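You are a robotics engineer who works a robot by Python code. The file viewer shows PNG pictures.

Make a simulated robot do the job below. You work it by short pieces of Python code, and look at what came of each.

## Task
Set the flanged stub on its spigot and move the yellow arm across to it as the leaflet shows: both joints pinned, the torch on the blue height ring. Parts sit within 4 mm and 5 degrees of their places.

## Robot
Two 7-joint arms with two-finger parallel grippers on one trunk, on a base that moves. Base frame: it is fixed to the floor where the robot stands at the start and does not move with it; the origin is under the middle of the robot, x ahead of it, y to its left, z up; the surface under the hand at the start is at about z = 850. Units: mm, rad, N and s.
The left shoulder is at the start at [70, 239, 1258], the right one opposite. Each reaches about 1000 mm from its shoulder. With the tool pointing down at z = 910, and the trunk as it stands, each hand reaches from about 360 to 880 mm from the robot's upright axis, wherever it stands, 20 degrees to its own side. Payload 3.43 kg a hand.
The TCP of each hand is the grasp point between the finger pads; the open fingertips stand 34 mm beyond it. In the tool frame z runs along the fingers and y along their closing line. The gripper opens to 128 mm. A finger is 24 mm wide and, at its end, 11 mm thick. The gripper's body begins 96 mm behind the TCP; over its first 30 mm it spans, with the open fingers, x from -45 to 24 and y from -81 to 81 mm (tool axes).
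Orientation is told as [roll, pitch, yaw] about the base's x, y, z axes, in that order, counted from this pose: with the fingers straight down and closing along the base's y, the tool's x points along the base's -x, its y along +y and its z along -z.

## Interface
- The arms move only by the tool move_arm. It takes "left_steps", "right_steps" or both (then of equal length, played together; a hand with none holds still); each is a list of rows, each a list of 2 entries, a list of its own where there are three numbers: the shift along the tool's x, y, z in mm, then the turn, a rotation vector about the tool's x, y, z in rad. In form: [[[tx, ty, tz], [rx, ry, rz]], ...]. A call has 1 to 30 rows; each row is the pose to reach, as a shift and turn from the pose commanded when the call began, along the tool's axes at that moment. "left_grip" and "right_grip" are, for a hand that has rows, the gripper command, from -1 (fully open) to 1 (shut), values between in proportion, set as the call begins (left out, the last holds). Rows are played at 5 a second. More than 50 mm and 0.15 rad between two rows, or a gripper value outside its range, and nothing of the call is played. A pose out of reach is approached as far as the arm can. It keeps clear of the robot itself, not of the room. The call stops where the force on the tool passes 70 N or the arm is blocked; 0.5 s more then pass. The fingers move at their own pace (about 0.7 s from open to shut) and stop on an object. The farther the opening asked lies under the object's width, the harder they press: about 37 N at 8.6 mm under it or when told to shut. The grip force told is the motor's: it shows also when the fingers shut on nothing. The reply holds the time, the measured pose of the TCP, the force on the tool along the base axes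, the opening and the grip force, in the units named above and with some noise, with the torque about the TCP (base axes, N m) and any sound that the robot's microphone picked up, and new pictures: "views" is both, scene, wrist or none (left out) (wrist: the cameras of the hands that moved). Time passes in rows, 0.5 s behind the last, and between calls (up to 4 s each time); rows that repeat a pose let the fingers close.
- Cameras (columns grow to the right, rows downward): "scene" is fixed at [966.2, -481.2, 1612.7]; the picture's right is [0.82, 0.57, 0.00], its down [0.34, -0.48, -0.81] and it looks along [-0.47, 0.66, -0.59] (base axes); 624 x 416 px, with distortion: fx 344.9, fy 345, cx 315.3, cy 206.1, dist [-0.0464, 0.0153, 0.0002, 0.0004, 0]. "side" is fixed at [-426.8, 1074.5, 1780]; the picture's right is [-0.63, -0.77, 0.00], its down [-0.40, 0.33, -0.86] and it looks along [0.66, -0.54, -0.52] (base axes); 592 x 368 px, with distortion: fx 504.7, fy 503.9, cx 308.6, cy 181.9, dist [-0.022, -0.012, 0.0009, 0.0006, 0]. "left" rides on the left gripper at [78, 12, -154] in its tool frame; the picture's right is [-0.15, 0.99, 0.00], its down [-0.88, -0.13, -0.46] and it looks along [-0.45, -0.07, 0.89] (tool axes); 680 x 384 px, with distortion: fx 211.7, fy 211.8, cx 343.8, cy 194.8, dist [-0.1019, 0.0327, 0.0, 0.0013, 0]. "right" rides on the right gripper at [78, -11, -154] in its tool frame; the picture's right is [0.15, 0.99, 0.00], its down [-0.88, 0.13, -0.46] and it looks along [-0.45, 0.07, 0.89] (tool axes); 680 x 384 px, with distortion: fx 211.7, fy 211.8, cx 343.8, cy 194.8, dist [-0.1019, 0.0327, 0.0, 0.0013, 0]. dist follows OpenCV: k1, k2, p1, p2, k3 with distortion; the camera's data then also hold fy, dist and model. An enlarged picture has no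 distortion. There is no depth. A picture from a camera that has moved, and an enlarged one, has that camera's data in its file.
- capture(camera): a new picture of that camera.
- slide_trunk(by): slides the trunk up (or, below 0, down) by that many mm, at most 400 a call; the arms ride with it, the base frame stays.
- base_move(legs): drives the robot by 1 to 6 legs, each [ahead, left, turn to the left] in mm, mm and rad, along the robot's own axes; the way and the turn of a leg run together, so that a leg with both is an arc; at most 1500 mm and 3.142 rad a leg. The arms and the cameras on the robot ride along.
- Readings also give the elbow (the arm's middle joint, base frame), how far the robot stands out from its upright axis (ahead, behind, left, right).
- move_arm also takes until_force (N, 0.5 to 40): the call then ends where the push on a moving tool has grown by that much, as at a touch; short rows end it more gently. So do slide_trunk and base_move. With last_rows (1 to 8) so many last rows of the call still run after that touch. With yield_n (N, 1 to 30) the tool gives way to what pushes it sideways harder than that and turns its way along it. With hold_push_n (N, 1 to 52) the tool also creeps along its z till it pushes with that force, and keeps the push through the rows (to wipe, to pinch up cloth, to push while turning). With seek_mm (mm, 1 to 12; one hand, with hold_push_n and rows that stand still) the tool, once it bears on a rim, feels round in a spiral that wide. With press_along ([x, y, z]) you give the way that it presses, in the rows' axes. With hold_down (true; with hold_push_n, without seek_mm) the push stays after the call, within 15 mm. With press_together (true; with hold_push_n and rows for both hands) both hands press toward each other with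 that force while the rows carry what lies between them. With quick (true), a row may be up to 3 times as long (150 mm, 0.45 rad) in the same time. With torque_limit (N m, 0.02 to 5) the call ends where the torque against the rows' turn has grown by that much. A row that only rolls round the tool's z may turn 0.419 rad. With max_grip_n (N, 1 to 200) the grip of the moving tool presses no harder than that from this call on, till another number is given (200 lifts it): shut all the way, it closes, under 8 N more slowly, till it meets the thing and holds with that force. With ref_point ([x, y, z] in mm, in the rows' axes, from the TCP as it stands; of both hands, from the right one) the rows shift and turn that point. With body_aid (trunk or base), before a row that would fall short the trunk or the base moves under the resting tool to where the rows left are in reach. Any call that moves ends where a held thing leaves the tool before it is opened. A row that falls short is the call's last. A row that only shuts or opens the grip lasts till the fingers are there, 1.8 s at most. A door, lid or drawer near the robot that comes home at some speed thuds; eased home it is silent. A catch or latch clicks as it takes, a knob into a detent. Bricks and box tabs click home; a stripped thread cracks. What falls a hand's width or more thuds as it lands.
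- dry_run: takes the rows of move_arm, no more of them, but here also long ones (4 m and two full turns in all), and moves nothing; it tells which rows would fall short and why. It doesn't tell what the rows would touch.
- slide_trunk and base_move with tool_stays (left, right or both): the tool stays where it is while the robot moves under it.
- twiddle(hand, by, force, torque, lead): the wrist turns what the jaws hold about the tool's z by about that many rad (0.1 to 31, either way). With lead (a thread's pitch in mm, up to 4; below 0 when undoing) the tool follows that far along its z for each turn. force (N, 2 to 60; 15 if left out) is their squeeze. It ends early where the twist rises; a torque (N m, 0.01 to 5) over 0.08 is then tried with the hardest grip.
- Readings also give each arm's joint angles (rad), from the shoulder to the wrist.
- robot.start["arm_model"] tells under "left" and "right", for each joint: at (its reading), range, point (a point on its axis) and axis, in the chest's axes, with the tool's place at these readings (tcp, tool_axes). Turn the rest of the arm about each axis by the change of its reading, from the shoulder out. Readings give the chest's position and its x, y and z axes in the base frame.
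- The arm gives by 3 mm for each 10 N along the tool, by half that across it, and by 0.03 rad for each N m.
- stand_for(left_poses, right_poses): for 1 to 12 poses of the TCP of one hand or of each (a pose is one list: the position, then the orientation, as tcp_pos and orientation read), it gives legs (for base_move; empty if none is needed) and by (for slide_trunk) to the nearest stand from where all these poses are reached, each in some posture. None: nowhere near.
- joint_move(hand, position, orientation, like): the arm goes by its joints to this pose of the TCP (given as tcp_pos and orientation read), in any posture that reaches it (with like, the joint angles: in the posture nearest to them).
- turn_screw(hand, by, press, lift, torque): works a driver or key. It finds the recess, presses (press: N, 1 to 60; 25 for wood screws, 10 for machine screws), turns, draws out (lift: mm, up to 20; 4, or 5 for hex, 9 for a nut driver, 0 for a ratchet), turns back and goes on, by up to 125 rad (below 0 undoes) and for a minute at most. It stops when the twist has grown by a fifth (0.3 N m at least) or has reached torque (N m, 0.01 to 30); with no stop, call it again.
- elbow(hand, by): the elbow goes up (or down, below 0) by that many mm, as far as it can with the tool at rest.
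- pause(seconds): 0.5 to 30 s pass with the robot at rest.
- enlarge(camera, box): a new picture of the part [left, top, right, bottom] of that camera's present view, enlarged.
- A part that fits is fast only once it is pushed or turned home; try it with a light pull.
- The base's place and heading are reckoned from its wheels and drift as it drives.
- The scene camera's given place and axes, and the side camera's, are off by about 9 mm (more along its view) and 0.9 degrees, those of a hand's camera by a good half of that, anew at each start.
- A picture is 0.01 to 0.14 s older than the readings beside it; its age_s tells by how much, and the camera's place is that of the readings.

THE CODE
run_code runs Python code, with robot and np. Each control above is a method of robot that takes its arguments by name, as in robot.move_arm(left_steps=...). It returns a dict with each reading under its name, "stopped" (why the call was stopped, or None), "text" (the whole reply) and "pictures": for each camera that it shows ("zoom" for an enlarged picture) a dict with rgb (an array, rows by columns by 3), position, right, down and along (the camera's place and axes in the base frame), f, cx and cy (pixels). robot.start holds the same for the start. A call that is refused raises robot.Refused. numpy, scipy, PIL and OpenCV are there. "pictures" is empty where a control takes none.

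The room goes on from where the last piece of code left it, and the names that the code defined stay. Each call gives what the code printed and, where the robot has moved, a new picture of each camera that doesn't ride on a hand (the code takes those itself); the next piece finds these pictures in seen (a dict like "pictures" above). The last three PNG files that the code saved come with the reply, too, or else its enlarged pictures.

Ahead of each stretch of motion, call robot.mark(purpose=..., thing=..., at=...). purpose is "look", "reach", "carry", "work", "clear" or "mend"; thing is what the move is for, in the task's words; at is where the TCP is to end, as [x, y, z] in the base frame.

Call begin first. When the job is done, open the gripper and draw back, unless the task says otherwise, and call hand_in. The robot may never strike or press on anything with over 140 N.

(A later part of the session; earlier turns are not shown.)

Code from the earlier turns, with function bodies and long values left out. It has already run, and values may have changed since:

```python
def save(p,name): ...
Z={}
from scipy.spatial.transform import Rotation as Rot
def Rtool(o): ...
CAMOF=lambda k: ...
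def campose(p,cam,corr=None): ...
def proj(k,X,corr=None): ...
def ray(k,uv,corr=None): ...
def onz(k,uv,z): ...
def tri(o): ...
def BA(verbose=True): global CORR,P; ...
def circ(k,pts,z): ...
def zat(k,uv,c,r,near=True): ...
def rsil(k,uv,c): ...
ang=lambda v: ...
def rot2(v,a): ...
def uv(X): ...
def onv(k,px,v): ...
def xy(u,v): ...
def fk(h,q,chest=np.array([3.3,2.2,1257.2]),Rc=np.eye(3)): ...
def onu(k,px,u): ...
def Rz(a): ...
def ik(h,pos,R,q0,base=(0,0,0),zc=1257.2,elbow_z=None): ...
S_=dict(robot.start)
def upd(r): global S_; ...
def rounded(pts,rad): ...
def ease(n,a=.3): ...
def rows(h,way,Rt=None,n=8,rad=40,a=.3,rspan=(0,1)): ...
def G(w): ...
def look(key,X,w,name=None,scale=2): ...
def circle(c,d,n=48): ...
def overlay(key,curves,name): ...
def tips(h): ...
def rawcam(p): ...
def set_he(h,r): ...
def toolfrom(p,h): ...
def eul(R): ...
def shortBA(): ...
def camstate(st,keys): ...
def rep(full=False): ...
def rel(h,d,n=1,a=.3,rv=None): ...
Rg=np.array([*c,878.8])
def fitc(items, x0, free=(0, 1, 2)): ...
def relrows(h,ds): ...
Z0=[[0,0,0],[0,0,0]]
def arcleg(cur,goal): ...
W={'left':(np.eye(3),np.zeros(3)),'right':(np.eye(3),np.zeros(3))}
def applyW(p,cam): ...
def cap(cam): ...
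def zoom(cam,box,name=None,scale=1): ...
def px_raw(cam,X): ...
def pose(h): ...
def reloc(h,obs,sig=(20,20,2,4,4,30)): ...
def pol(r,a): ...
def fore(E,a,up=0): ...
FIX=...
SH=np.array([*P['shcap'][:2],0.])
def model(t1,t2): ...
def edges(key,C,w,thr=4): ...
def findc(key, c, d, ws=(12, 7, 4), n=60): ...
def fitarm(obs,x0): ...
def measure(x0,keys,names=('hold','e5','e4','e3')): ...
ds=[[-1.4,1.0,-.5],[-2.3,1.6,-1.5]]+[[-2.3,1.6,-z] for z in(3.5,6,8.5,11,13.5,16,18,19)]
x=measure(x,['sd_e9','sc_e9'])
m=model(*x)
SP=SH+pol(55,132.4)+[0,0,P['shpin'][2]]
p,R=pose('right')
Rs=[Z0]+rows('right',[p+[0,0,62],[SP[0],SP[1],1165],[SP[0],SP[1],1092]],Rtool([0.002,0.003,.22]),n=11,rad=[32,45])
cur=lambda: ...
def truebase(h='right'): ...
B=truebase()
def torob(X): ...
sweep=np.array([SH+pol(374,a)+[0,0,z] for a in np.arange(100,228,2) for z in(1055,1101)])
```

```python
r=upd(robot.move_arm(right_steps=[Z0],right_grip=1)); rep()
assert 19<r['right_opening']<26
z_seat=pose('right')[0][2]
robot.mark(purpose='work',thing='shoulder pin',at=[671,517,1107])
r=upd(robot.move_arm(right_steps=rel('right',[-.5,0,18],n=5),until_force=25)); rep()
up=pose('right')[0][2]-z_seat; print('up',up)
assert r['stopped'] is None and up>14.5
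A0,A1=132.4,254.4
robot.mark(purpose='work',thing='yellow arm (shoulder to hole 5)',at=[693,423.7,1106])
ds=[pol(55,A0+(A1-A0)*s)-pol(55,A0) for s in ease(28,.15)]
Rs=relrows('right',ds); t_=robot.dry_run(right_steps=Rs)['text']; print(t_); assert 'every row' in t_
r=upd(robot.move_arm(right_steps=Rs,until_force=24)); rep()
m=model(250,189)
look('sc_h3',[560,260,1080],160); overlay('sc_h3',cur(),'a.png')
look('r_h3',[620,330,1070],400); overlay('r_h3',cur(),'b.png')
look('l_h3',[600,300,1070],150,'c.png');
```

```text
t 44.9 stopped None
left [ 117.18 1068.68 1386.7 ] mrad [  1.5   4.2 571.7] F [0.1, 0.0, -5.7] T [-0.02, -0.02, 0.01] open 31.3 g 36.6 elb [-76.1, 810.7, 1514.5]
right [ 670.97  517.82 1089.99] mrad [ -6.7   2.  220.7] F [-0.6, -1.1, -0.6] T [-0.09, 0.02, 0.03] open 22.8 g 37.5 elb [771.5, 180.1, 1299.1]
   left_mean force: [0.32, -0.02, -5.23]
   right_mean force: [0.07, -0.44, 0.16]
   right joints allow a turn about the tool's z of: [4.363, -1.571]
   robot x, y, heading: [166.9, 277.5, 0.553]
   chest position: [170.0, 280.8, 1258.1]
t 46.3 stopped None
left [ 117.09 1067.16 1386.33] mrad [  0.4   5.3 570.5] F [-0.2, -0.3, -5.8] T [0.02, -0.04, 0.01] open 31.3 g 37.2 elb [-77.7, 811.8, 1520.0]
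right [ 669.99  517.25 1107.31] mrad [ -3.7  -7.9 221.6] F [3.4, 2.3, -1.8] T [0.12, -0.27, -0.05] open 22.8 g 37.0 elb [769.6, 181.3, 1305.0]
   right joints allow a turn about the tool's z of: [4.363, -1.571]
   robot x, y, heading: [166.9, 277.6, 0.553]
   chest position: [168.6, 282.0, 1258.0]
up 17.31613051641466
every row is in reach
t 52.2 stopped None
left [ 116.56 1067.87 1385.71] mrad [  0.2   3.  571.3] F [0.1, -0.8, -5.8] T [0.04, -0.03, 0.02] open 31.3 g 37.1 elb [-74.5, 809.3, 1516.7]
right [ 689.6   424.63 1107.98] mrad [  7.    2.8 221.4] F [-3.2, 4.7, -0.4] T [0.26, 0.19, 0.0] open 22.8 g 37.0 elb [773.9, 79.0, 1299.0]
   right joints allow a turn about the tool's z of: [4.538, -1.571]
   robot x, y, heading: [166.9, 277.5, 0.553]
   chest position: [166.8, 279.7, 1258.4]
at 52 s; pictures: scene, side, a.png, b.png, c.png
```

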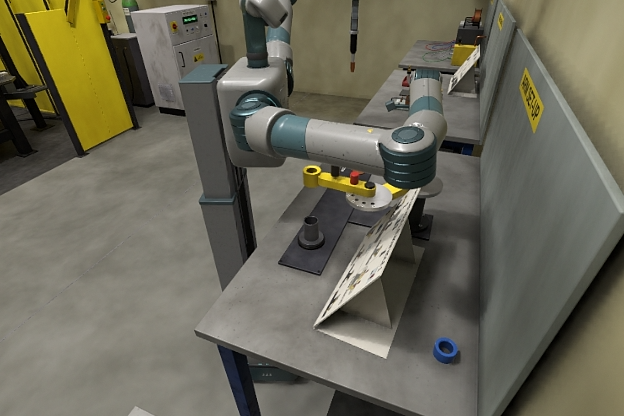

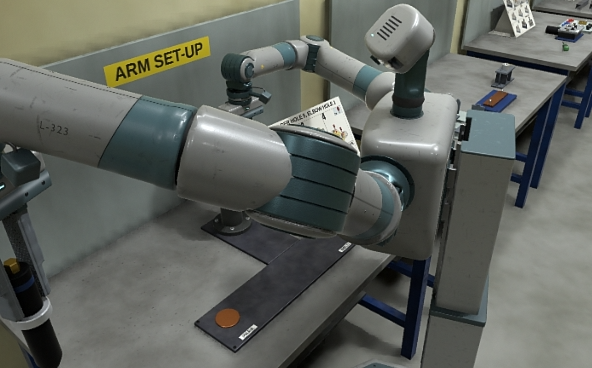

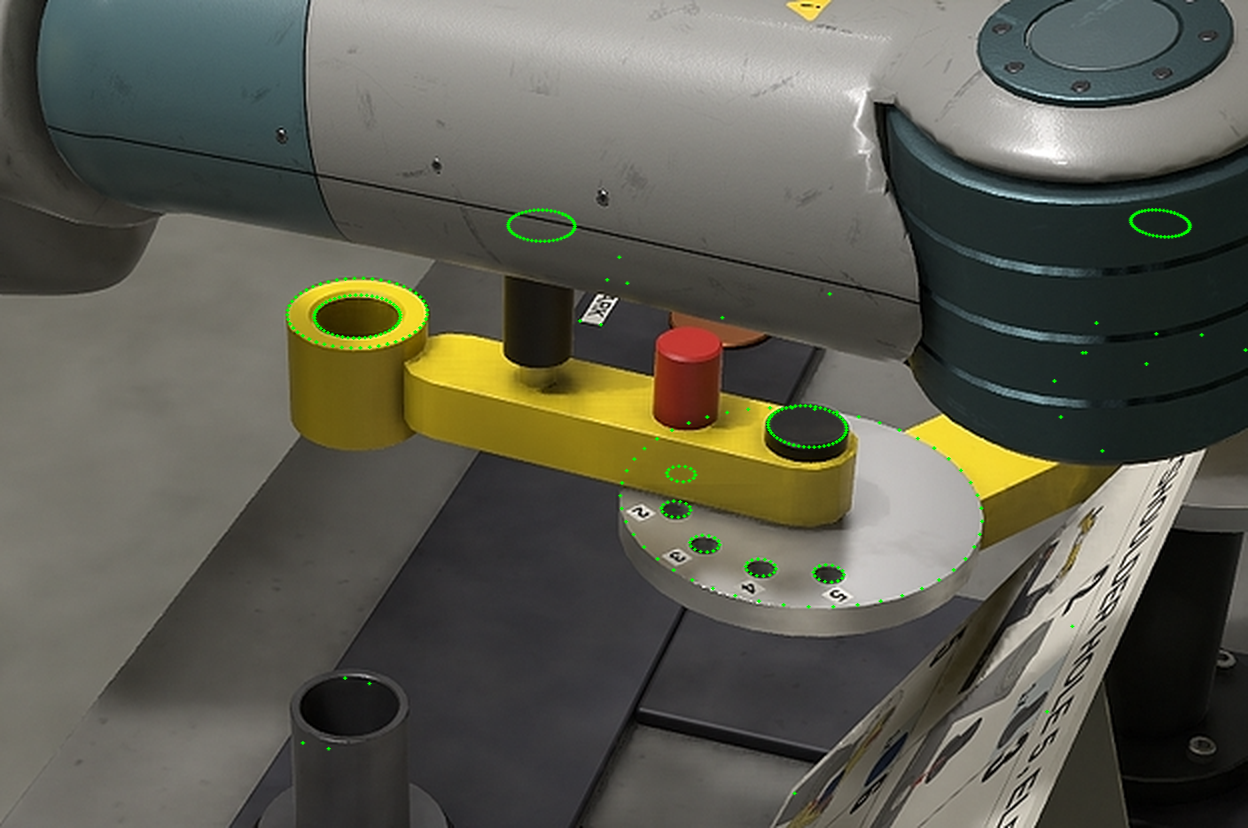

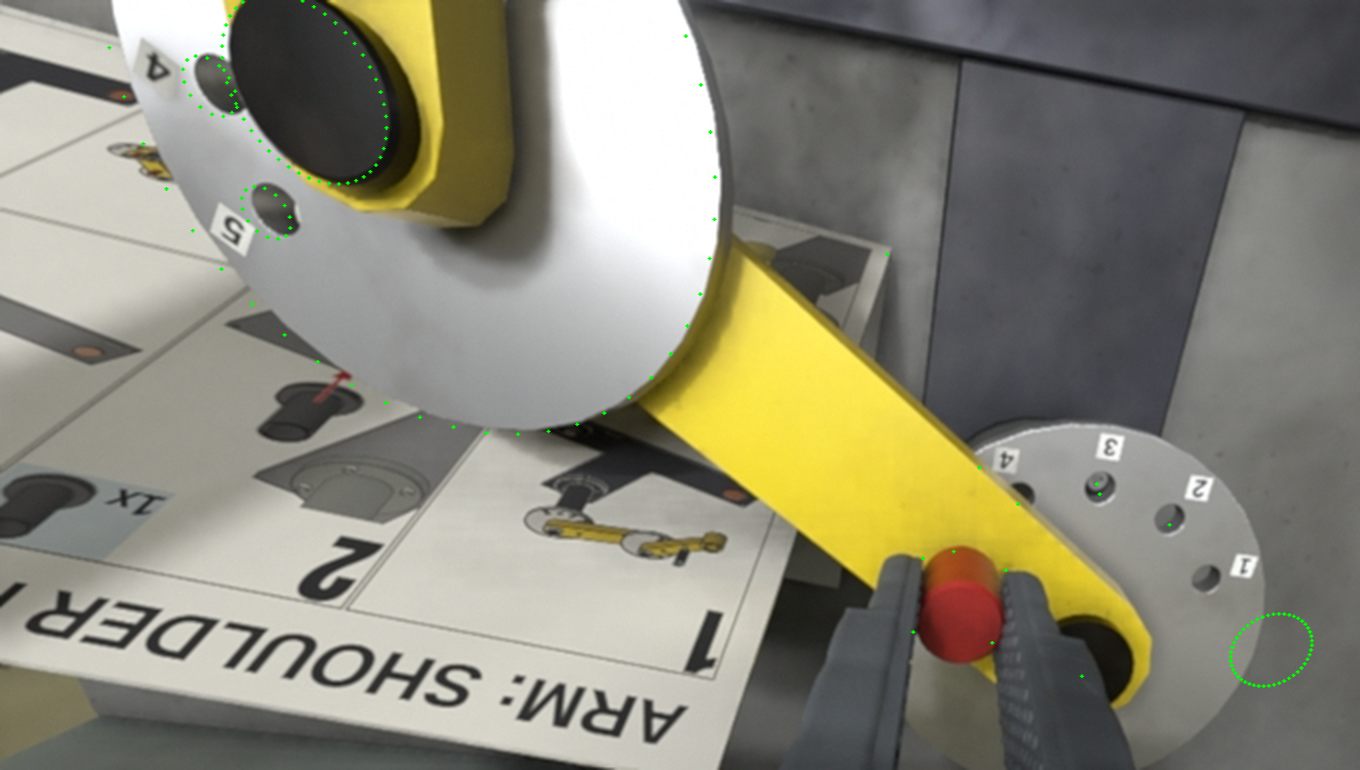

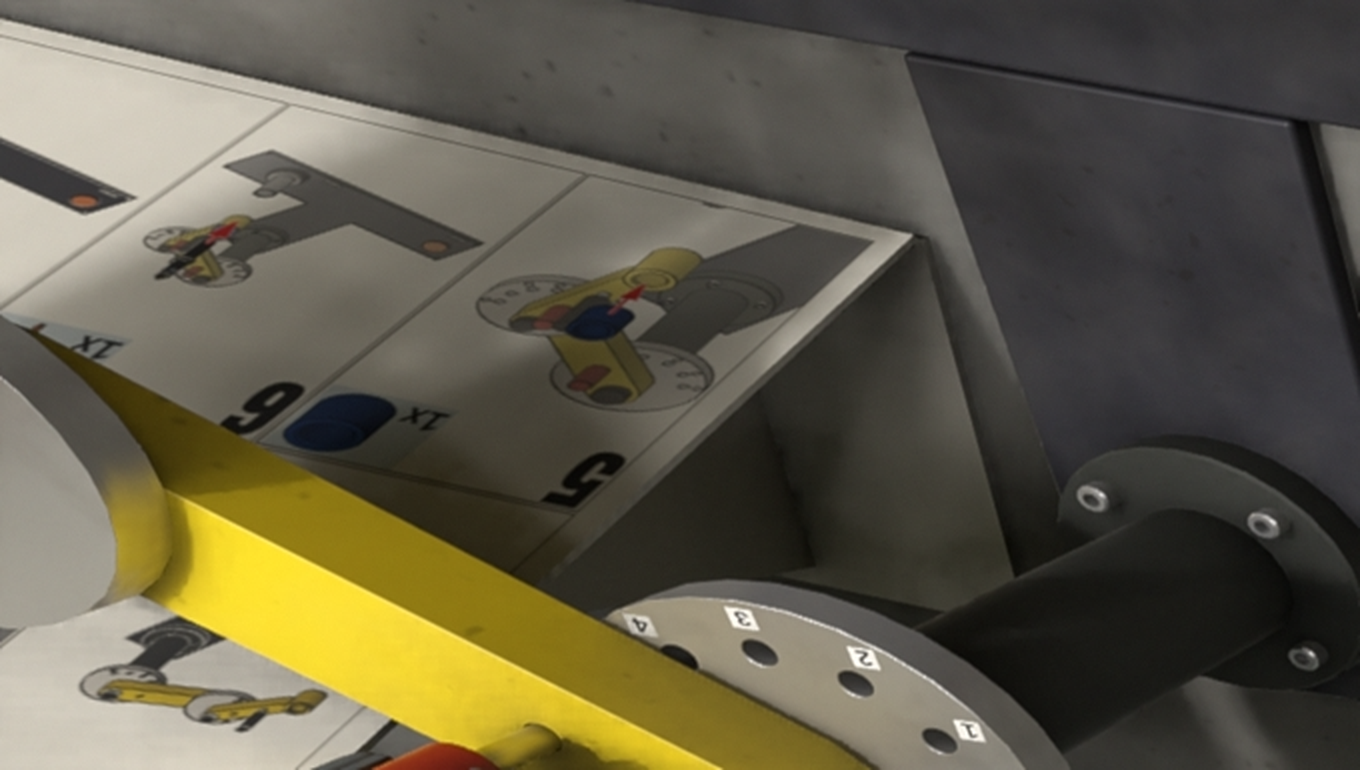

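```python
x=measure([250,189],['sc_h3'],('hold','e5','e4','e3','e2'))
A0,A1=x[0],253.2
ds=[pol(55-.9*s,A0+(A1-A0)*s)-pol(55,A0)+np.array([0,0,-2.5*s]) for s in ease(3,.3)]
r=upd(robot.move_arm(right_steps=relrows('right',ds),until_force=15)); rep()
look('sc_h3',[560,260,1080],160)
x=measure([253.2,192.1],['sc_h3'],('hold','e5','e4','e3','e2')); m=model(*x); overlay('sc_h3',cur(),'a.png')
```

```text
angles [250.12 189.32] rel -60.79 [('sc_h3', 'hold'), ('sc_h3', 'e5'), ('sc_h3', 'e4'), ('sc_h3', 'e3'), ('sc_h3', 'e2')] [-0.2 -0.2  0.9 -1.3  0.9 -1.3  0.9 -1.5  1.1 -1.4]
t 53.2 stopped None
left [ 116.57 1067.53 1385.92] mrad [  0.5   2.8 571.3] F [-0.1, 0.7, -5.4] T [-0.02, 0.04, 0.03] open 31.3 g 36.5 elb [-74.5, 809.3, 1516.7]
right [ 693.1   423.25 1106.59] mrad [  4.9   4.8 220.7] F [-4.0, 2.1, 1.6] T [0.12, 0.26, -0.01] open 22.8 g 36.6 elb [777.1, 81.9, 1299.9]
   right joints allow a turn about the tool's z of: [4.538, -1.571]
   robot x, y, heading: [166.8, 277.6, 0.553]
   chest position: [166.5, 279.4, 1258.4]
angles [253.31 192.55] rel -60.77 [('sc_h3', 'hold'), ('sc_h3', 'e5'), ('sc_h3', 'e4'), ('sc_h3', 'e3'), ('sc_h3', 'e2')] [-0.  -0.   0.7 -1.4  0.9 -1.4  1.  -1.5  0.5 -1.2]
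at 53 s; pictures: scene, side, a.png
```

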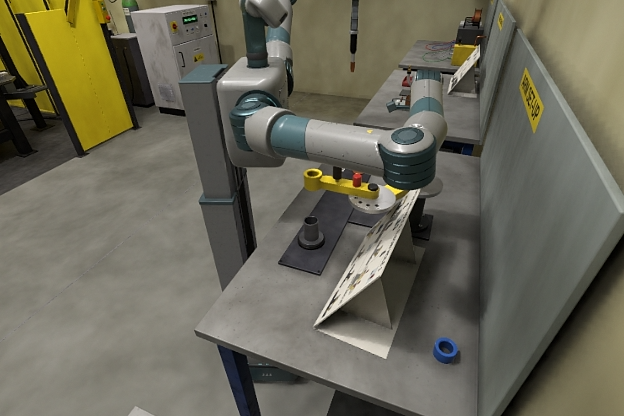

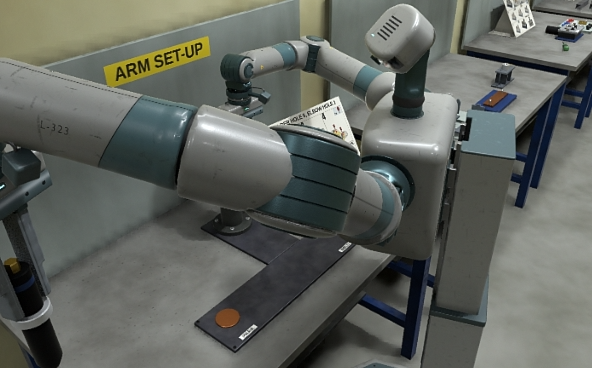

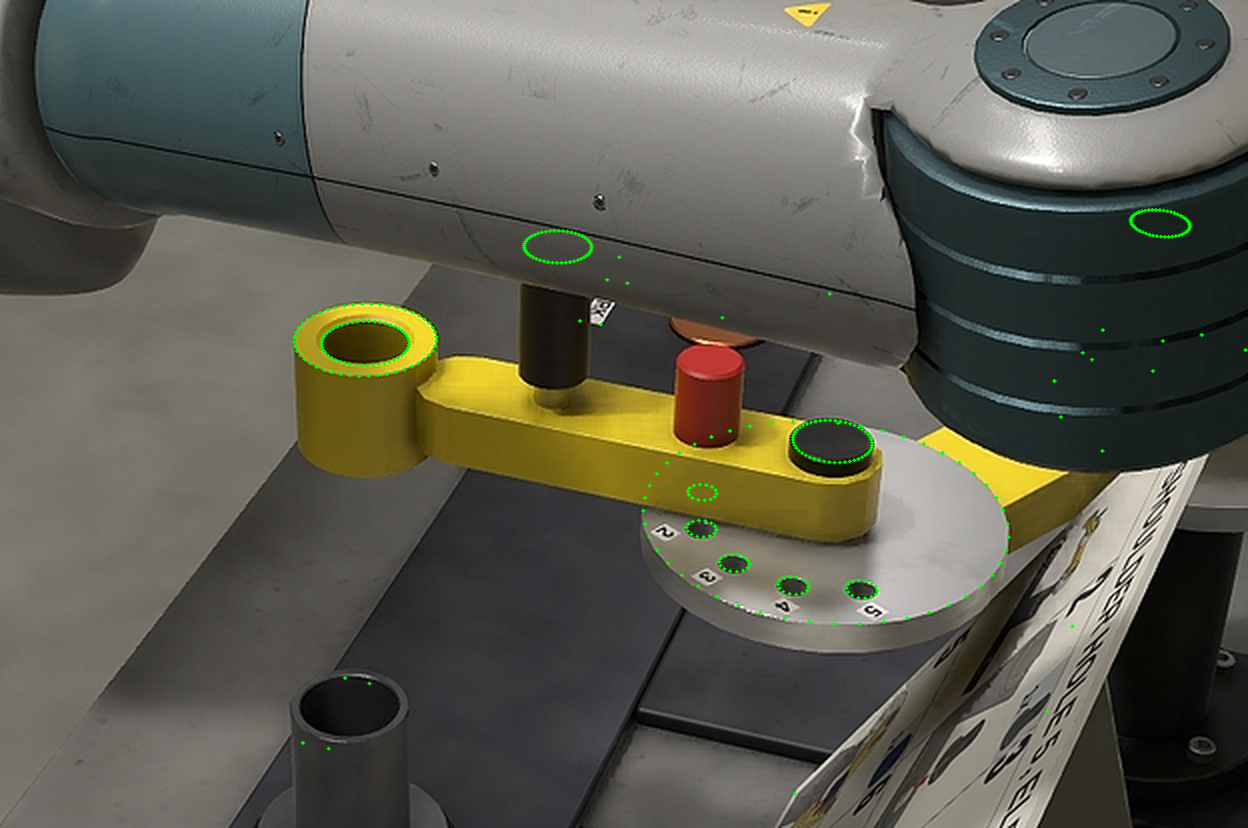

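```python
robot.mark(purpose='work',thing='shoulder pin into hole 5',at=[692,423.7,1089.5])
ds=[[-1.8,.6,-.5],[-2.9,1.,-1.5]]+[[-2.9,1.,-z] for z in(3.5,6,8.5,11,13.5,16,18,20)]
r=upd(robot.move_arm(right_steps=relrows('right',ds),until_force=12)); rep()
look('sc_h3',[560,260,1080],160)
x=measure(x,['sc_h3'],('hold','e5','e4','e3','e2')); m=model(*x)
look('l_h4',P['h5']+[0,0,40],113,'c.png');
```

```text
t 55.6 stopped None
left [ 116.44 1066.6  1387.07] mrad [  0.4   3.5 570.4] F [0.5, 0.0, -5.4] T [0.02, -0.05, -0.01] open 31.3 g 37.1 elb [-74.5, 809.3, 1516.7]
right [ 692.36  423.29 1090.28] mrad [ -2.7  -6.4 221.4] F [1.4, 1.3, 8.5] T [0.04, -0.18, -0.01] open 22.8 g 37.0 elb [780.8, 83.7, 1290.5]
   right joints allow a turn about the tool's z of: [4.363, -1.571]
   robot x, y, heading: [166.9, 277.6, 0.553]
   chest position: [167.2, 281.0, 1258.0]
angles [253.32 192.56] rel -60.77 [('sc_h3', 'hold'), ('sc_h3', 'e5'), ('sc_h3', 'e4'), ('sc_h3', 'e3'), ('sc_h3', 'e2')] [-0.  -0.   0.7 -1.4  0.8 -1.4  1.  -1.5  0.5 -1.1]
at 56 s; pictures: scene, side, c.png
```

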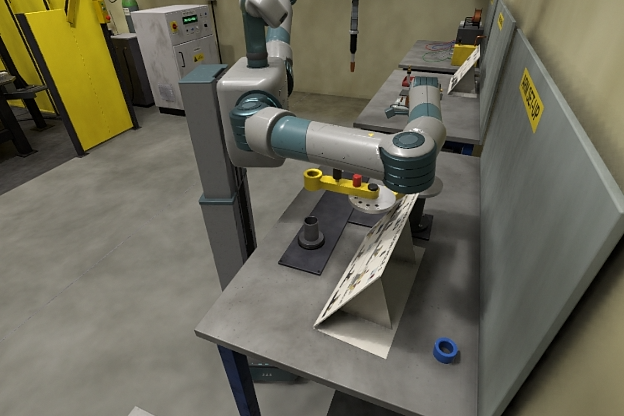

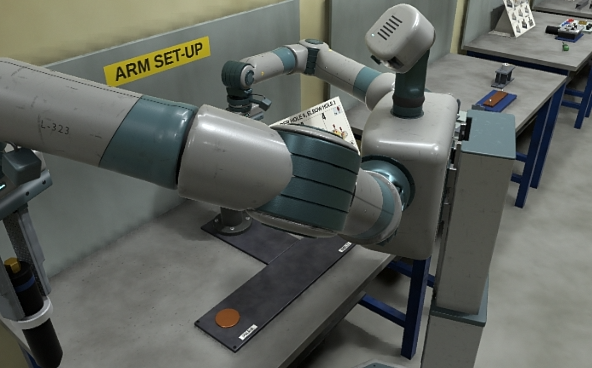

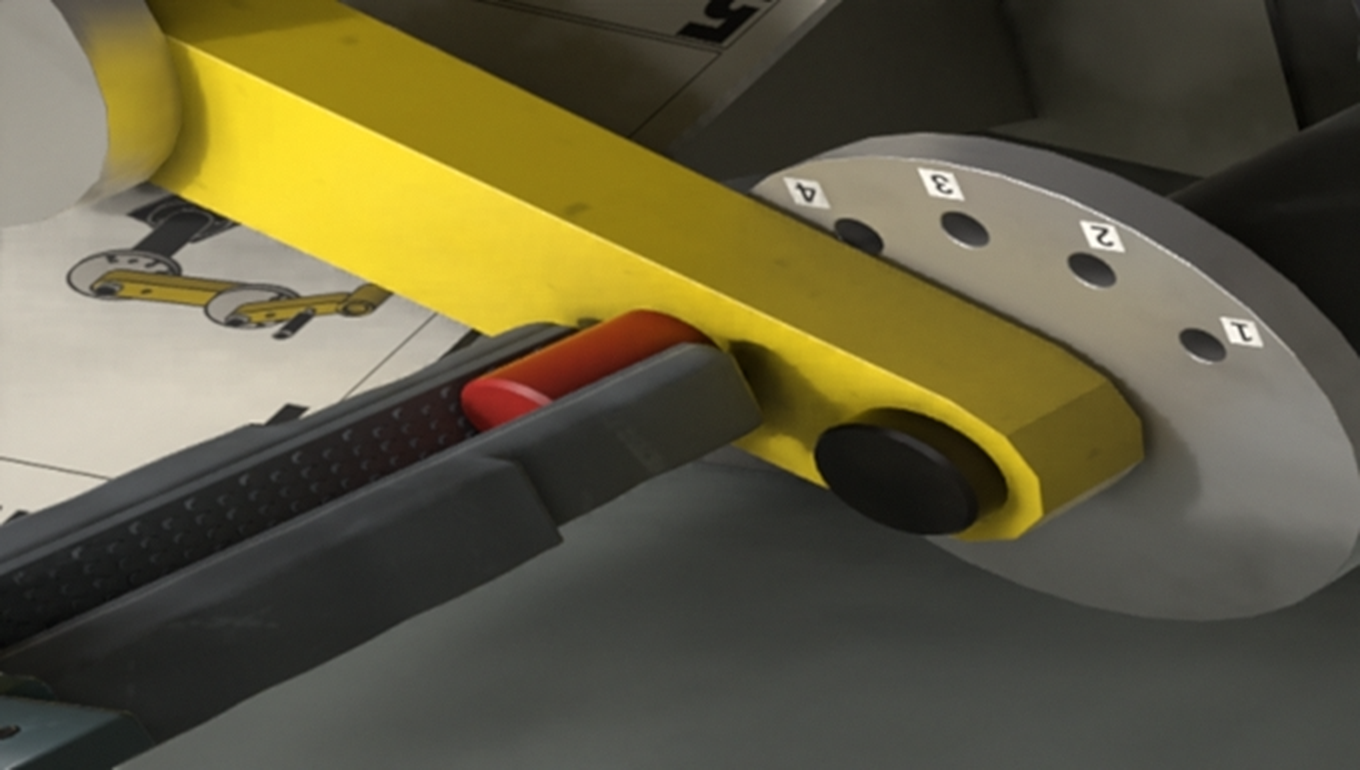

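```python
robot.mark(purpose='clear',thing='shoulder pin',at=[692,423,1270])
r=upd(robot.move_arm(right_steps=[Z0],right_grip=G(42)))
assert r['right_opening']>38
r=upd(robot.slide_trunk(by=180)); rep(); print(r['right_joint angles'])
look('sc_h5',[590,330,1080],170)
x=measure(x,['sc_h5'],('hold','e5','e4','e3','e2')); m=model(*x); SP=SH+pol(55,253.35)+[0,0,P['shpin'][2]]; overlay('sc_h5',cur(),'a.png')
look('sc_r2',Rg,104); print(findc('sc_r2',Rg,50),Rg,uv(Rg))
Z['sc_back']=zoom('scene',[330,200,540,380],'b.png',2)
print('wall',uv(onz('sc_ring',(993,50),848.8)),uv(onz('sc_ring',(993,800),848.8)),'TR',uv(onz('sc_leaf',(672,538),1114.5)),'support',uv(onz('sc_leaf',(728,797),851)))
Rt=Rtool([0,0,.12])
Rs=rows('right',[[Rg[0],Rg[1],1250],[Rg[0],Rg[1],1030]],Rt,n=20,rad=120)
print(robot.dry_run(right_steps=Rs+rows('right',[[Rg[0],Rg[1],888]],Rt,n=1,rad=0))['text'])
q=np.array(r['right_joint angles']);B=truebase()
for pos in [[780,300,1260],[870,180,1250],[960,55,1150],[960,55,1030],[960,55,888]]:
    q,e,pts=ik('right',np.array(pos),Rt,q,B,r['chest position'][2]); print(pos,q,round(e,1),'elbow',uv(pts[3]),'wrist',uv(pts[5]))
```

```text
t 59.4 stopped None
left [ 117.56 1068.7  1565.89] mrad [  0.8   3.2 569.7] F [0.6, 1.3, -5.6] T [0.01, 0.02, 0.01] open 31.3 g 37.1 elb [-75.6, 809.9, 1699.2]
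right [ 693.52  425.16 1269.26] mrad [ -5.9  -4.  220.7] F [-0.2, 0.1, 0.4] T [0.03, 0.02, -0.02] open 42.6 g 0.1 elb [778.2, 85.3, 1466.9]
   robot x, y, heading: [166.9, 277.6, 0.553]
   chest position: [168.3, 280.7, 1438.6]
[1.646, 0.681, -1.468, 2.054, -1.456, 1.682, -1.415]
angles [253.33 192.62] rel -60.72 [('sc_h5', 'hold'), ('sc_h5', 'e5'), ('sc_h5', 'e4'), ('sc_h5', 'e3'), ('sc_h5', 'e2')] [ 0.   0.   0.8 -1.5  0.9 -1.6  0.9 -1.6  0.9 -1.3]
(array([960.04,  54.94, 878.8 ]), np.float64(49.8), 60) [960.05  54.66 878.8 ] [ 946.79 -168.16  878.8 ]
wall [1025.71  -32.14  848.8 ] [1025.72 -211.06  848.8 ] TR [ 780.35 -227.23 1114.5 ] support [ 817.78 -144.3   851.  ]
every row is in reach
[780, 300, 1260] [ 1.62  1.01 -1.47  2.03 -1.48  1.69 -1.66] 0.0 elbow [ 727.84 -208.17 1454.31] wrist [ 828.15  112.14 1496.  ]
[870, 180, 1250] [ 1.6   1.23 -1.48  1.84 -1.53  1.68 -2.08] 0.0 elbow [ 667.84 -279.05 1446.73] wrist [ 888.09  -25.38 1486.  ]
[960, 55, 1150] [ 1.45  1.31 -1.56  1.49 -1.59  1.47 -2.52] 0.0 elbow [ 639.16 -303.55 1421.87] wrist [ 946.87 -167.79 1386.  ]
[960, 55, 1030] [ 1.26  1.24 -1.63  1.39 -1.61  1.21 -2.54] 0.0 elbow [ 653.89 -287.37 1385.44] wrist [ 946.87 -167.79 1266.  ]
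[960, 55, 888] [ 1.03  1.07 -1.65  1.12 -1.56  0.96 -2.64] 0.0 elbow [ 678.93 -242.34 1316.49] wrist [ 946.87 -167.8  1124.  ]
at 59 s; pictures: scene, side, a.png, b.png
```

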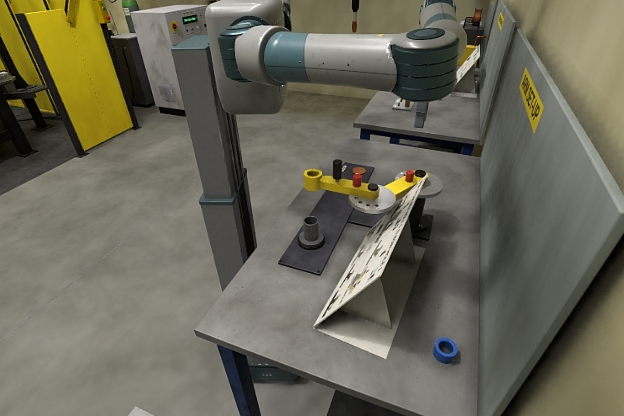

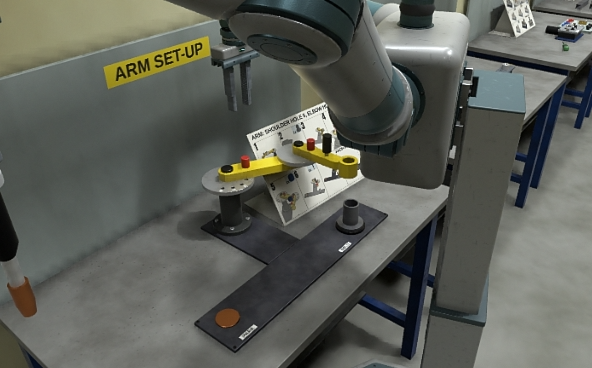

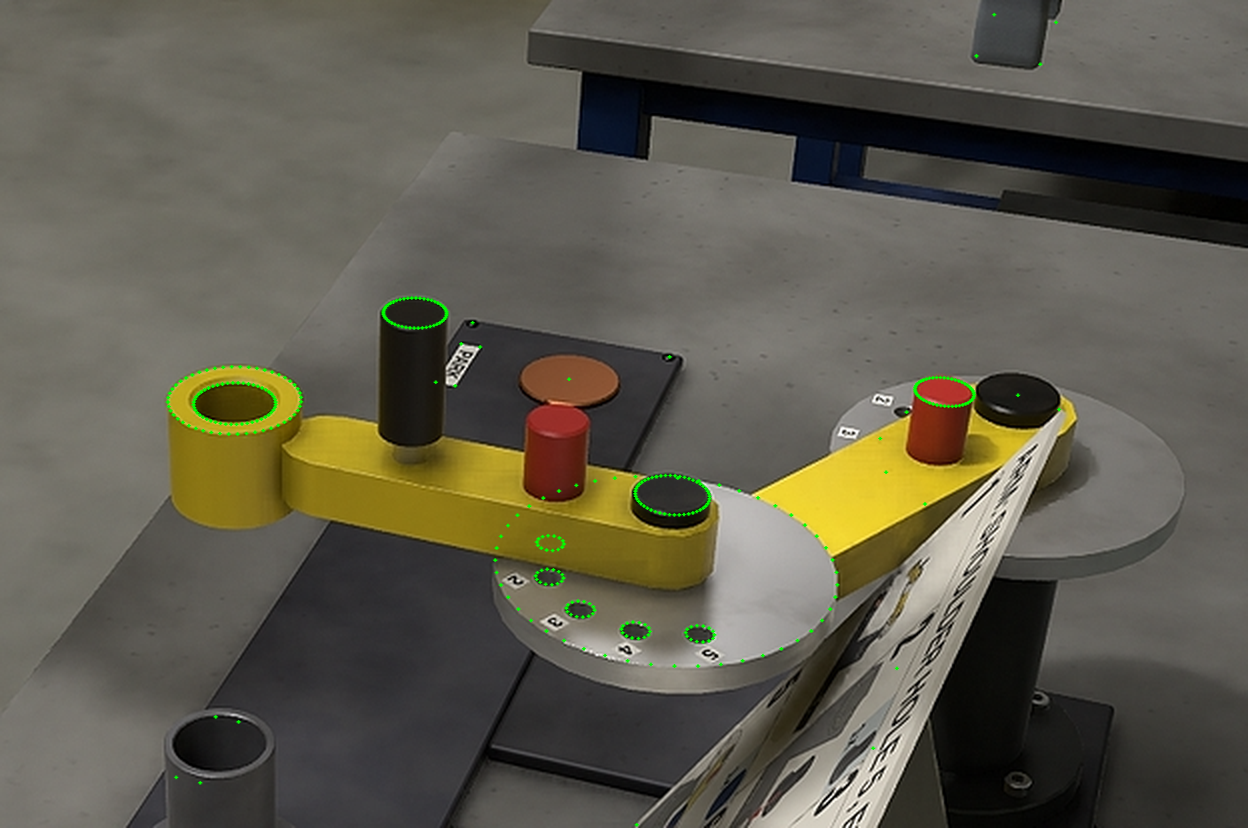

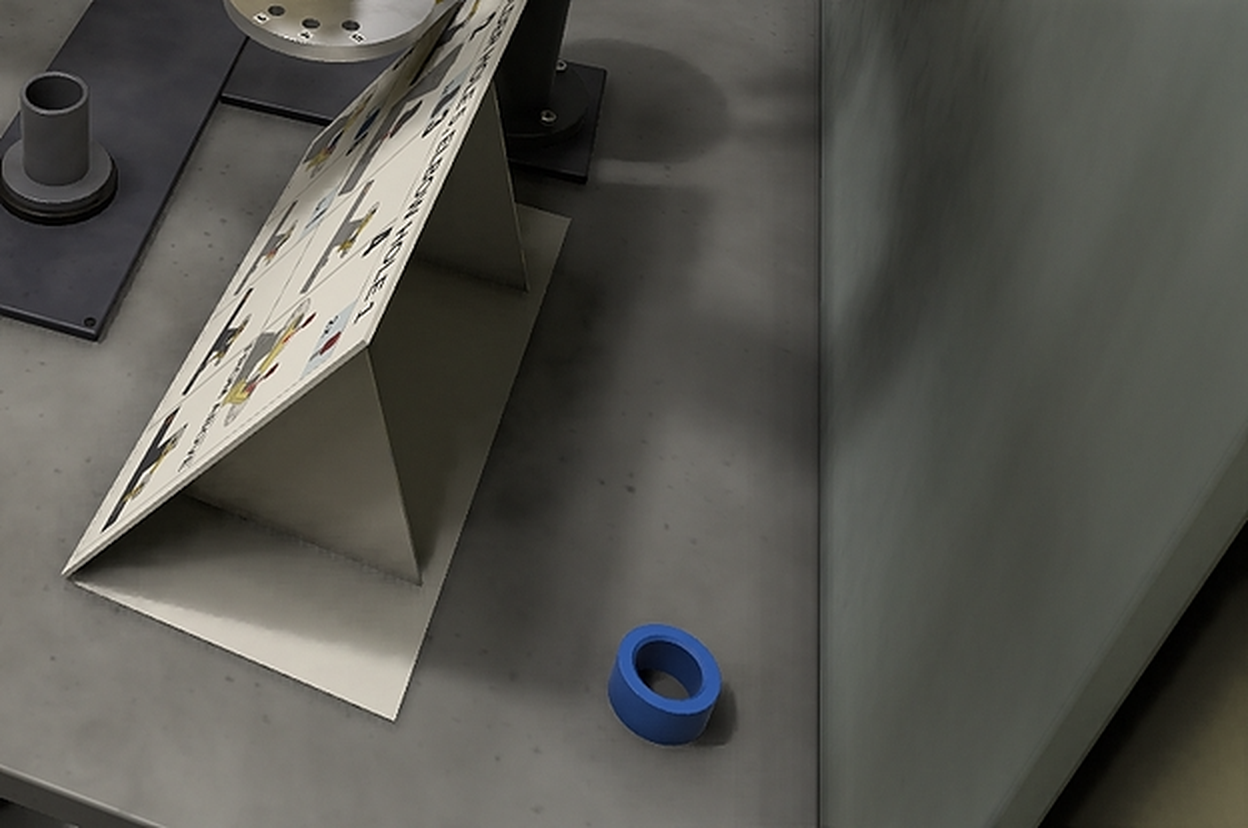

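```python
wc=onu('sc_full',(1218,425),1025.7); print('wall top corner',wc); assert abs(wc[1]+321)<25
robot.mark(purpose='reach',thing='blue height ring',at=[960,55,888])
Rs=rows('right',[[Rg[0]-2,Rg[1],1220],[Rg[0]-2,Rg[1],965]],Rt,n=22,rad=130,a=.25,rspan=(0,.6))
print(max(np.linalg.norm(np.diff([x_[0] for x_ in Rs],axis=0),axis=1)))
r=upd(robot.move_arm(right_steps=Rs,right_grip=G(76))); rep(); print(r['right_joint angles'])
cur=lambda:[circle(Rg,50),circle(Rg-[0,0,29.5],50),tips('right')]+[P[n] for n in FIX]
look('r_r3',Rg,220); overlay('r_r3',cur(),'a.png')
look('sc_r3',Rg+[0,0,30],120); overlay('sc_r3',cur(),'b.png')
```

```text
wall top corner [1025.7  -329.78 1400.72]
40.593947455254956
t 64.3 stopped None
left [ 117.3  1067.56 1566.28] mrad [  1.2   5.8 570.1] F [0.9, -0.1, -5.8] T [0.01, -0.01, 0.04] open 31.3 g 36.4 elb [-74.0, 808.4, 1696.5]
right [960.63  53.96 965.13] mrad [  7.5  -1.7 118. ] F [-0.3, 0.3, -0.1] T [0.03, 0.0, 0.01] open 76.4 g 0.0 elb [702.2, -130.2, 1359.4]
   right joints allow a turn about the tool's z of: [5.585, -0.349]
   robot x, y, heading: [166.9, 277.6, 0.553]
   chest position: [168.9, 278.1, 1435.1]
[1.166, 1.187, -1.646, 1.299, -1.593, 1.086, -2.571]
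at 64 s; pictures: scene, side, a.png, b.png
```

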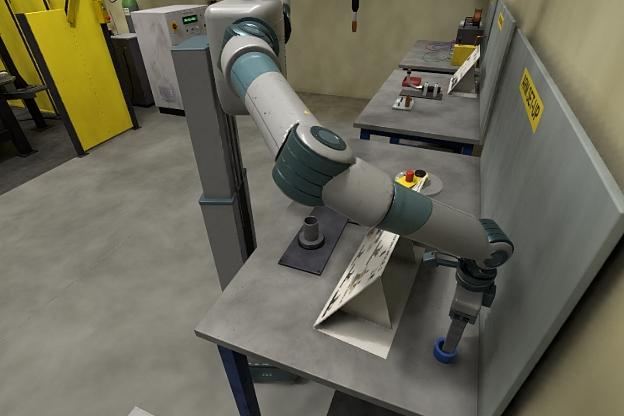

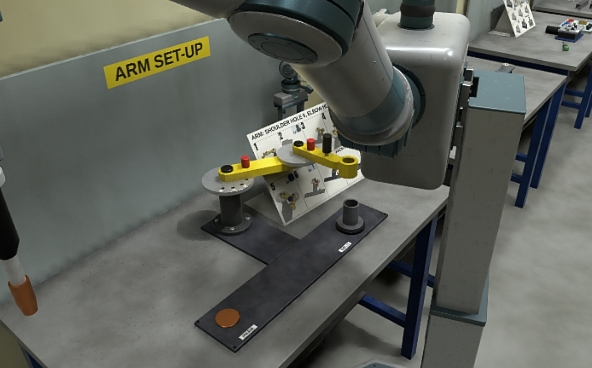

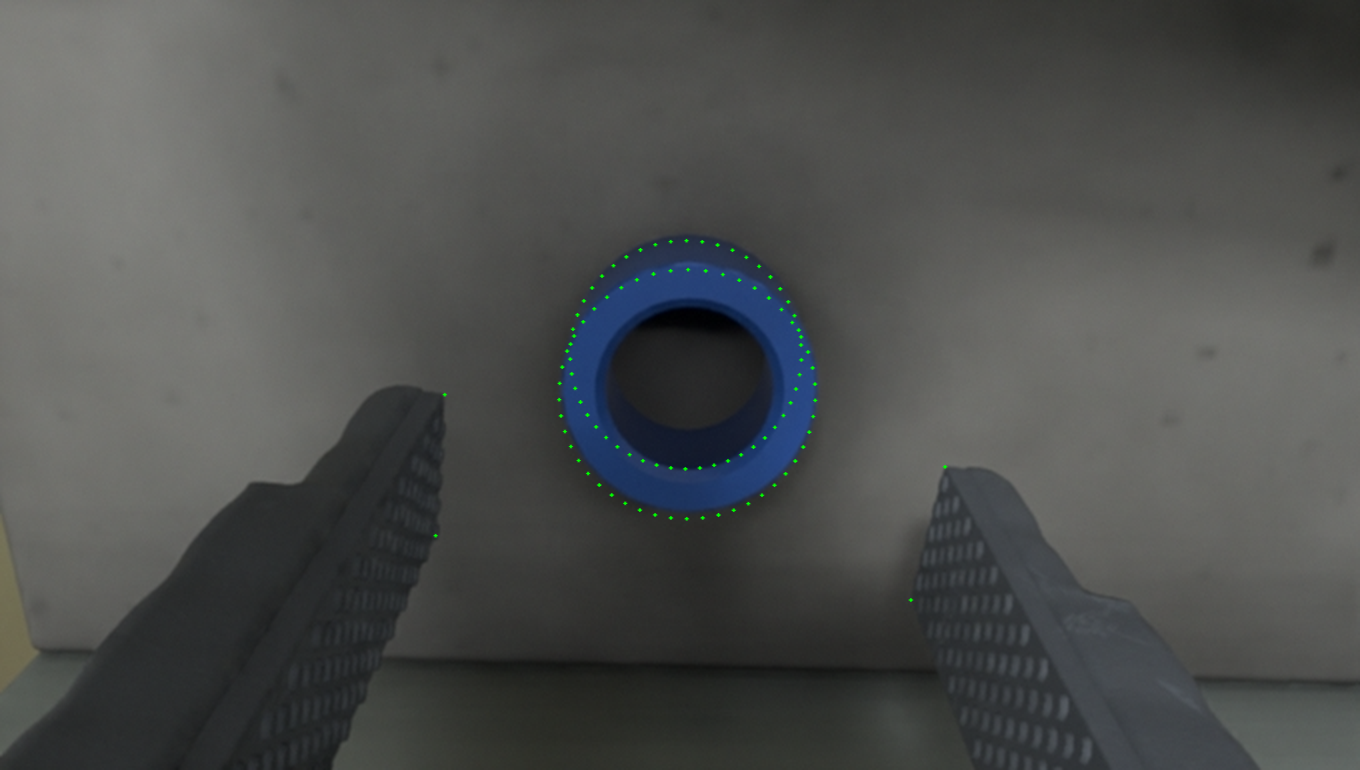

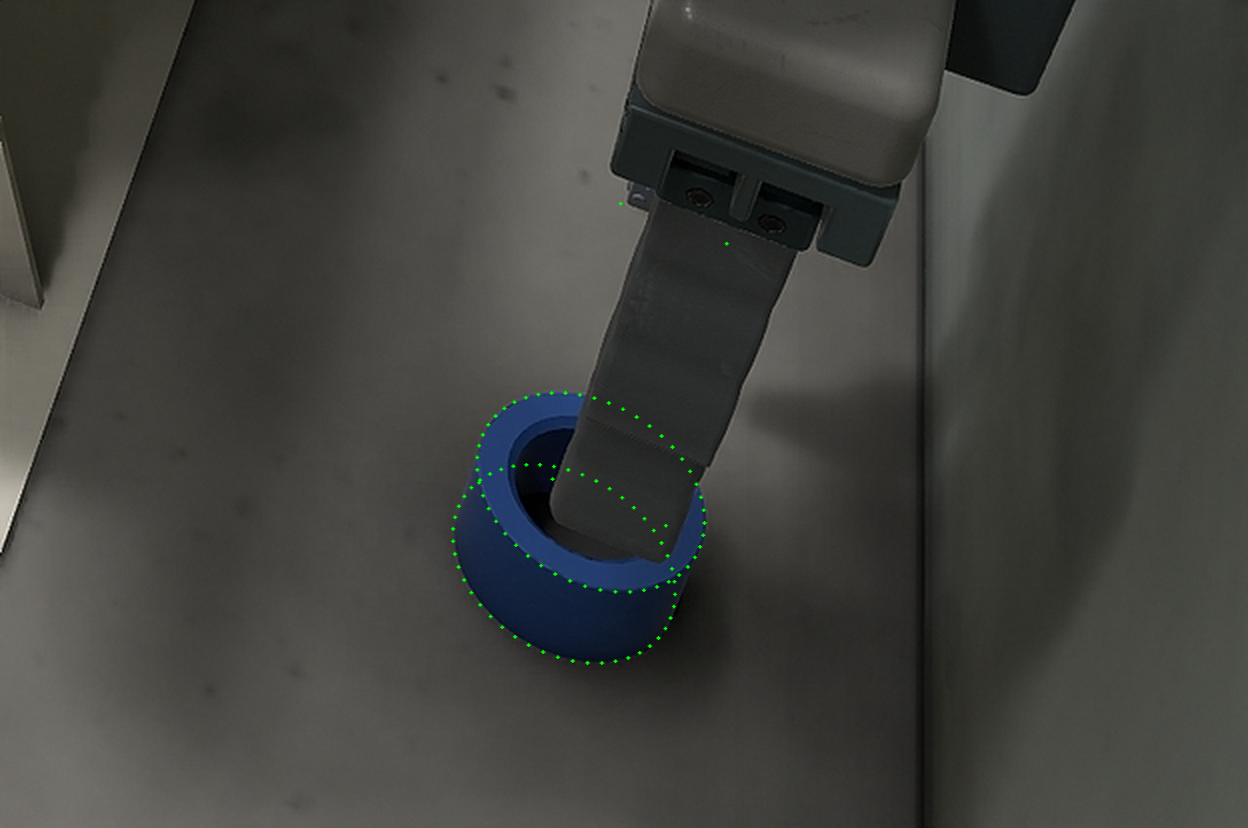

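```python
o=findc('r_r3',Rg-[1.5,0,0],50,ws=(7,4)); print(o)
c=o[0]
Rs=rows('right',[[c[0],c[1],889.5]],Rtool([0.002,0,.118]),n=5); t_=robot.dry_run(right_steps=Rs)['text']; assert 'every row' in t_,t_
r=upd(robot.move_arm(right_steps=Rs)); rep(); print(r['right_joint angles'])
look('r_r4',Rg,220); overlay('r_r4',cur(),'a.png')
look('sc_r4',Rg+[0,0,30],120); overlay('sc_r4',cur(),'b.png')
print(findc('r_r4',c,50,ws=(16,8,4)))
```

```text
(array([958.54,  54.71, 878.8 ]), np.float64(49.4), 57)
t 65.7 stopped None
left [ 117.1  1067.56 1566.28] mrad [  1.2   5.8 570.1] F [-0.5, -0.3, -4.6] T [0.0, 0.02, -0.02] open 31.3 g 36.9 elb [-74.0, 808.4, 1696.5]
right [956.26  54.62 887.66] mrad [  0.8   2.1 118.6] F [0.2, 0.2, -0.1] T [0.01, 0.03, 0.0] open 76.4 g 0.1 elb [706.8, -99.8, 1323.2]
   right joints allow a turn about the tool's z of: [5.585, -0.349]
   robot x, y, heading: [166.9, 277.6, 0.553]
   chest position: [168.9, 278.2, 1435.1]
[1.038, 1.086, -1.649, 1.147, -1.574, 0.963, -2.623]
(array([956.58,  53.92, 878.8 ]), np.float64(49.2), 53)
at 66 s; pictures: scene, side, a.png, b.png
```

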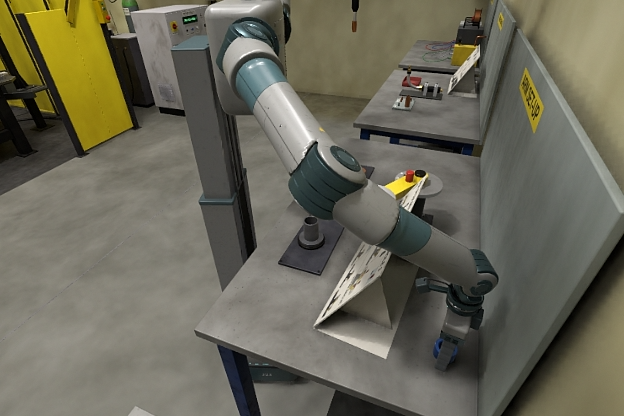

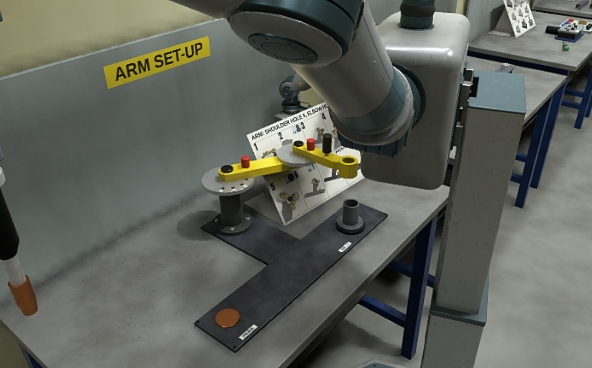

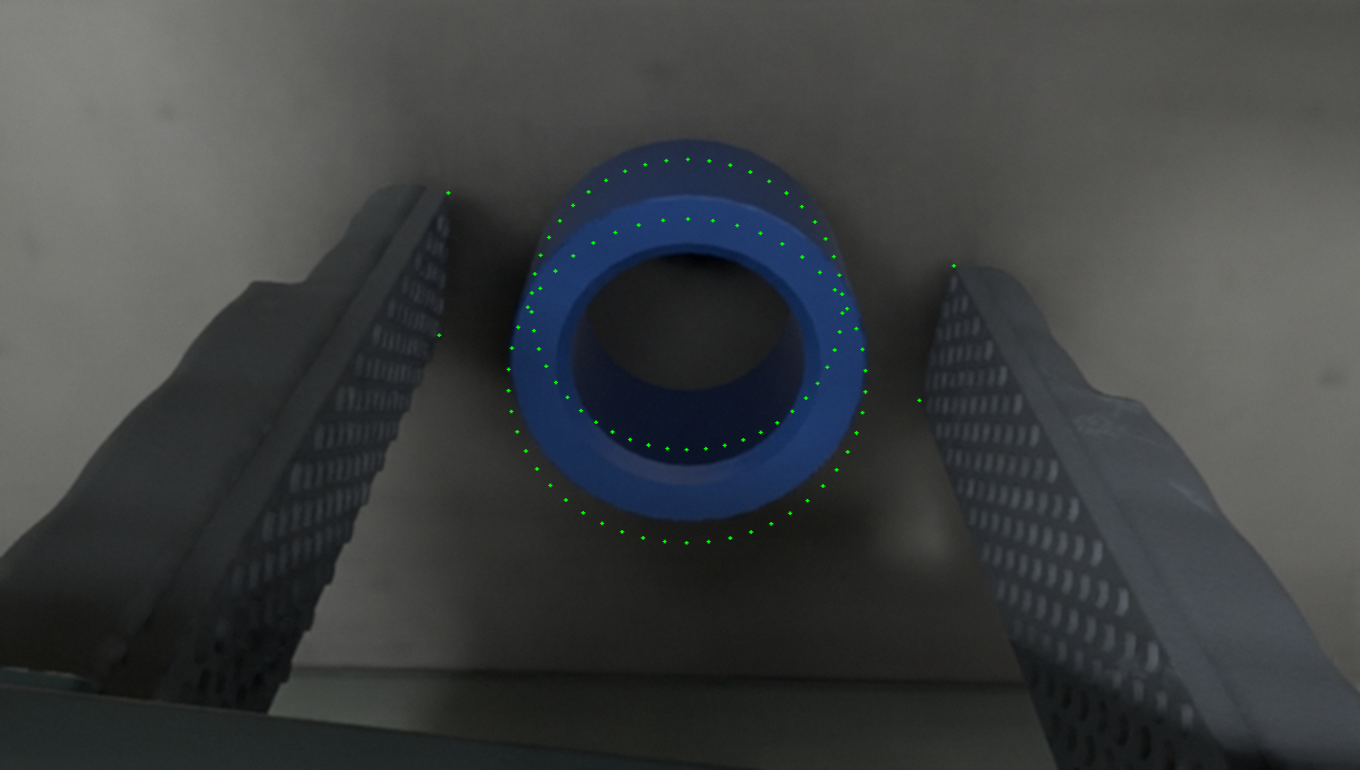

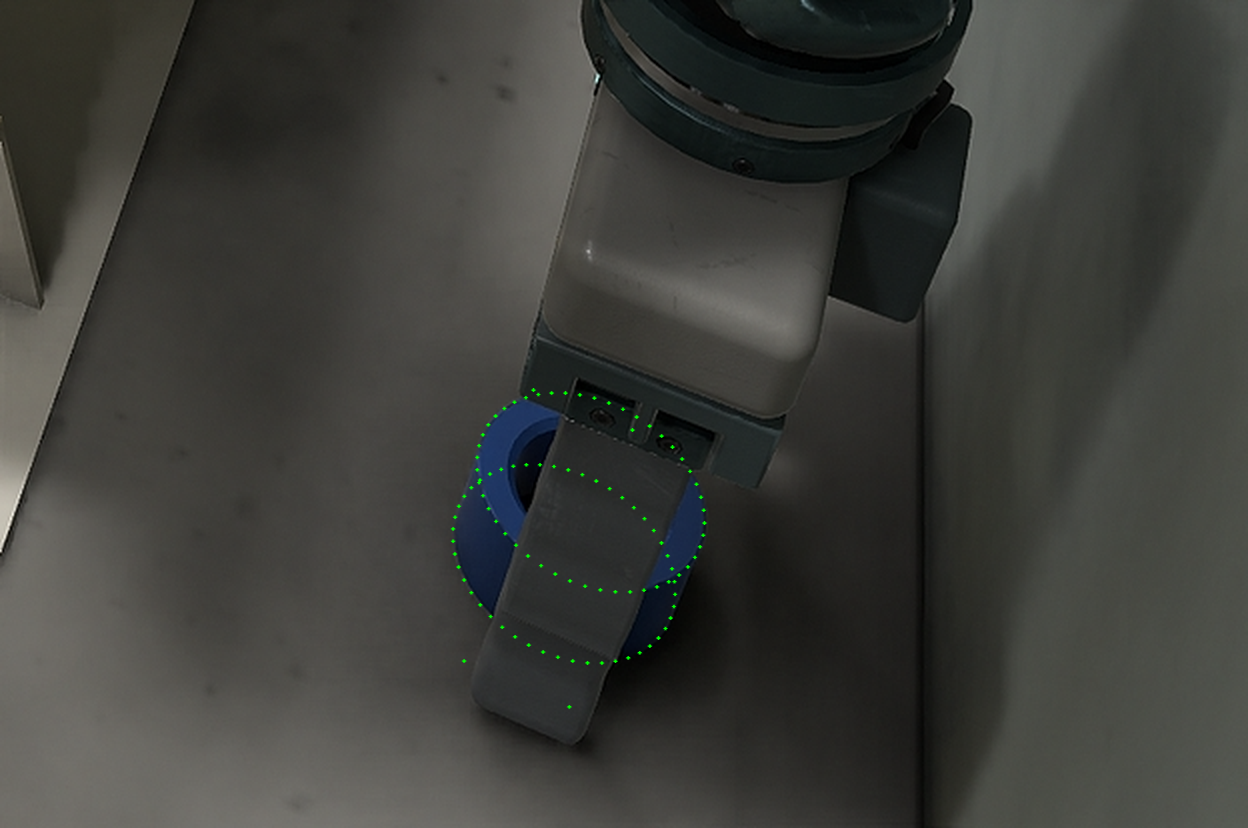

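```python
r=upd(robot.move_arm(right_steps=[Z0],right_grip=1)); rep()
assert 45<r['right_opening']<52
robot.mark(purpose='carry',thing='blue height ring',at=[467,226,1139])
p,R=pose('right')
Rs=rows('right',[p+[0,0,352],[680,150,1235]],None,n=20,rad=90,a=.25)
print(max(np.linalg.norm(np.diff([x_[0] for x_ in Rs],axis=0),axis=1)))
print(np.array([uv(p+R@np.array(x_[0])) for x_ in Rs]).round(0)[8:16])
t_=robot.dry_run(right_steps=Rs)['text']; assert 'every row' in t_,t_
r=upd(robot.move_arm(right_steps=Rs)); rep(); print(r['right_joint angles'])
save(cap('right'),'a.png')
```

```text
t 66.8 stopped None
left [ 117.39 1067.66 1566.28] mrad [  1.2   5.8 570.1] F [-1.1, 0.0, -5.9] T [0.02, 0.02, 0.0] open 31.3 g 37.4 elb [-74.0, 808.4, 1696.5]
right [956.7   53.73 888.49] mrad [ -3.    5.  117.8] F [-1.0, 0.5, -0.1] T [0.03, 0.02, 0.02] open 47.2 g 37.2 elb [707.5, -101.5, 1317.5]
   left_mean force: [0.07, -0.26, -5.34]
   right_mean force: [-0.38, -0.16, -0.01]
   right joints allow a turn about the tool's z of: [5.585, -0.349]
   robot x, y, heading: [166.9, 277.6, 0.553]
   chest position: [169.1, 278.2, 1435.1]
40.68670766970462
[[ 943. -168. 1153.]
 [ 938. -165. 1193.]
 [ 917. -152. 1225.]
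 [ 885. -131. 1238.]
 [ 851. -109. 1238.]
 [ 816.  -87. 1238.]
 [ 782.  -65. 1237.]
 [ 751.  -46. 1236.]]
t 71.3 stopped None
left [ 117.1  1068.01 1566.08] mrad [  0.9   5.9 570. ] F [-0.2, 0.3, -5.1] T [-0.01, -0.02, 0.0] open 31.3 g 37.7 elb [-72.9, 814.6, 1696.9]
right [ 676.26  150.6  1233.77] mrad [ -4.    3.  119.5] F [1.1, -0.4, -0.5] T [-0.01, -0.01, 0.02] open 47.2 g 36.9 elb [651.6, -200.1, 1443.7]
   right joints allow a turn about the tool's z of: [4.538, -1.222]
   robot x, y, heading: [166.9, 277.6, 0.553]
   chest position: [168.5, 278.9, 1438.0]
[1.569, 1.424, -1.447, 2.471, -1.475, 1.648, -1.644]
at 71 s; pictures: scene, side, a.png
```

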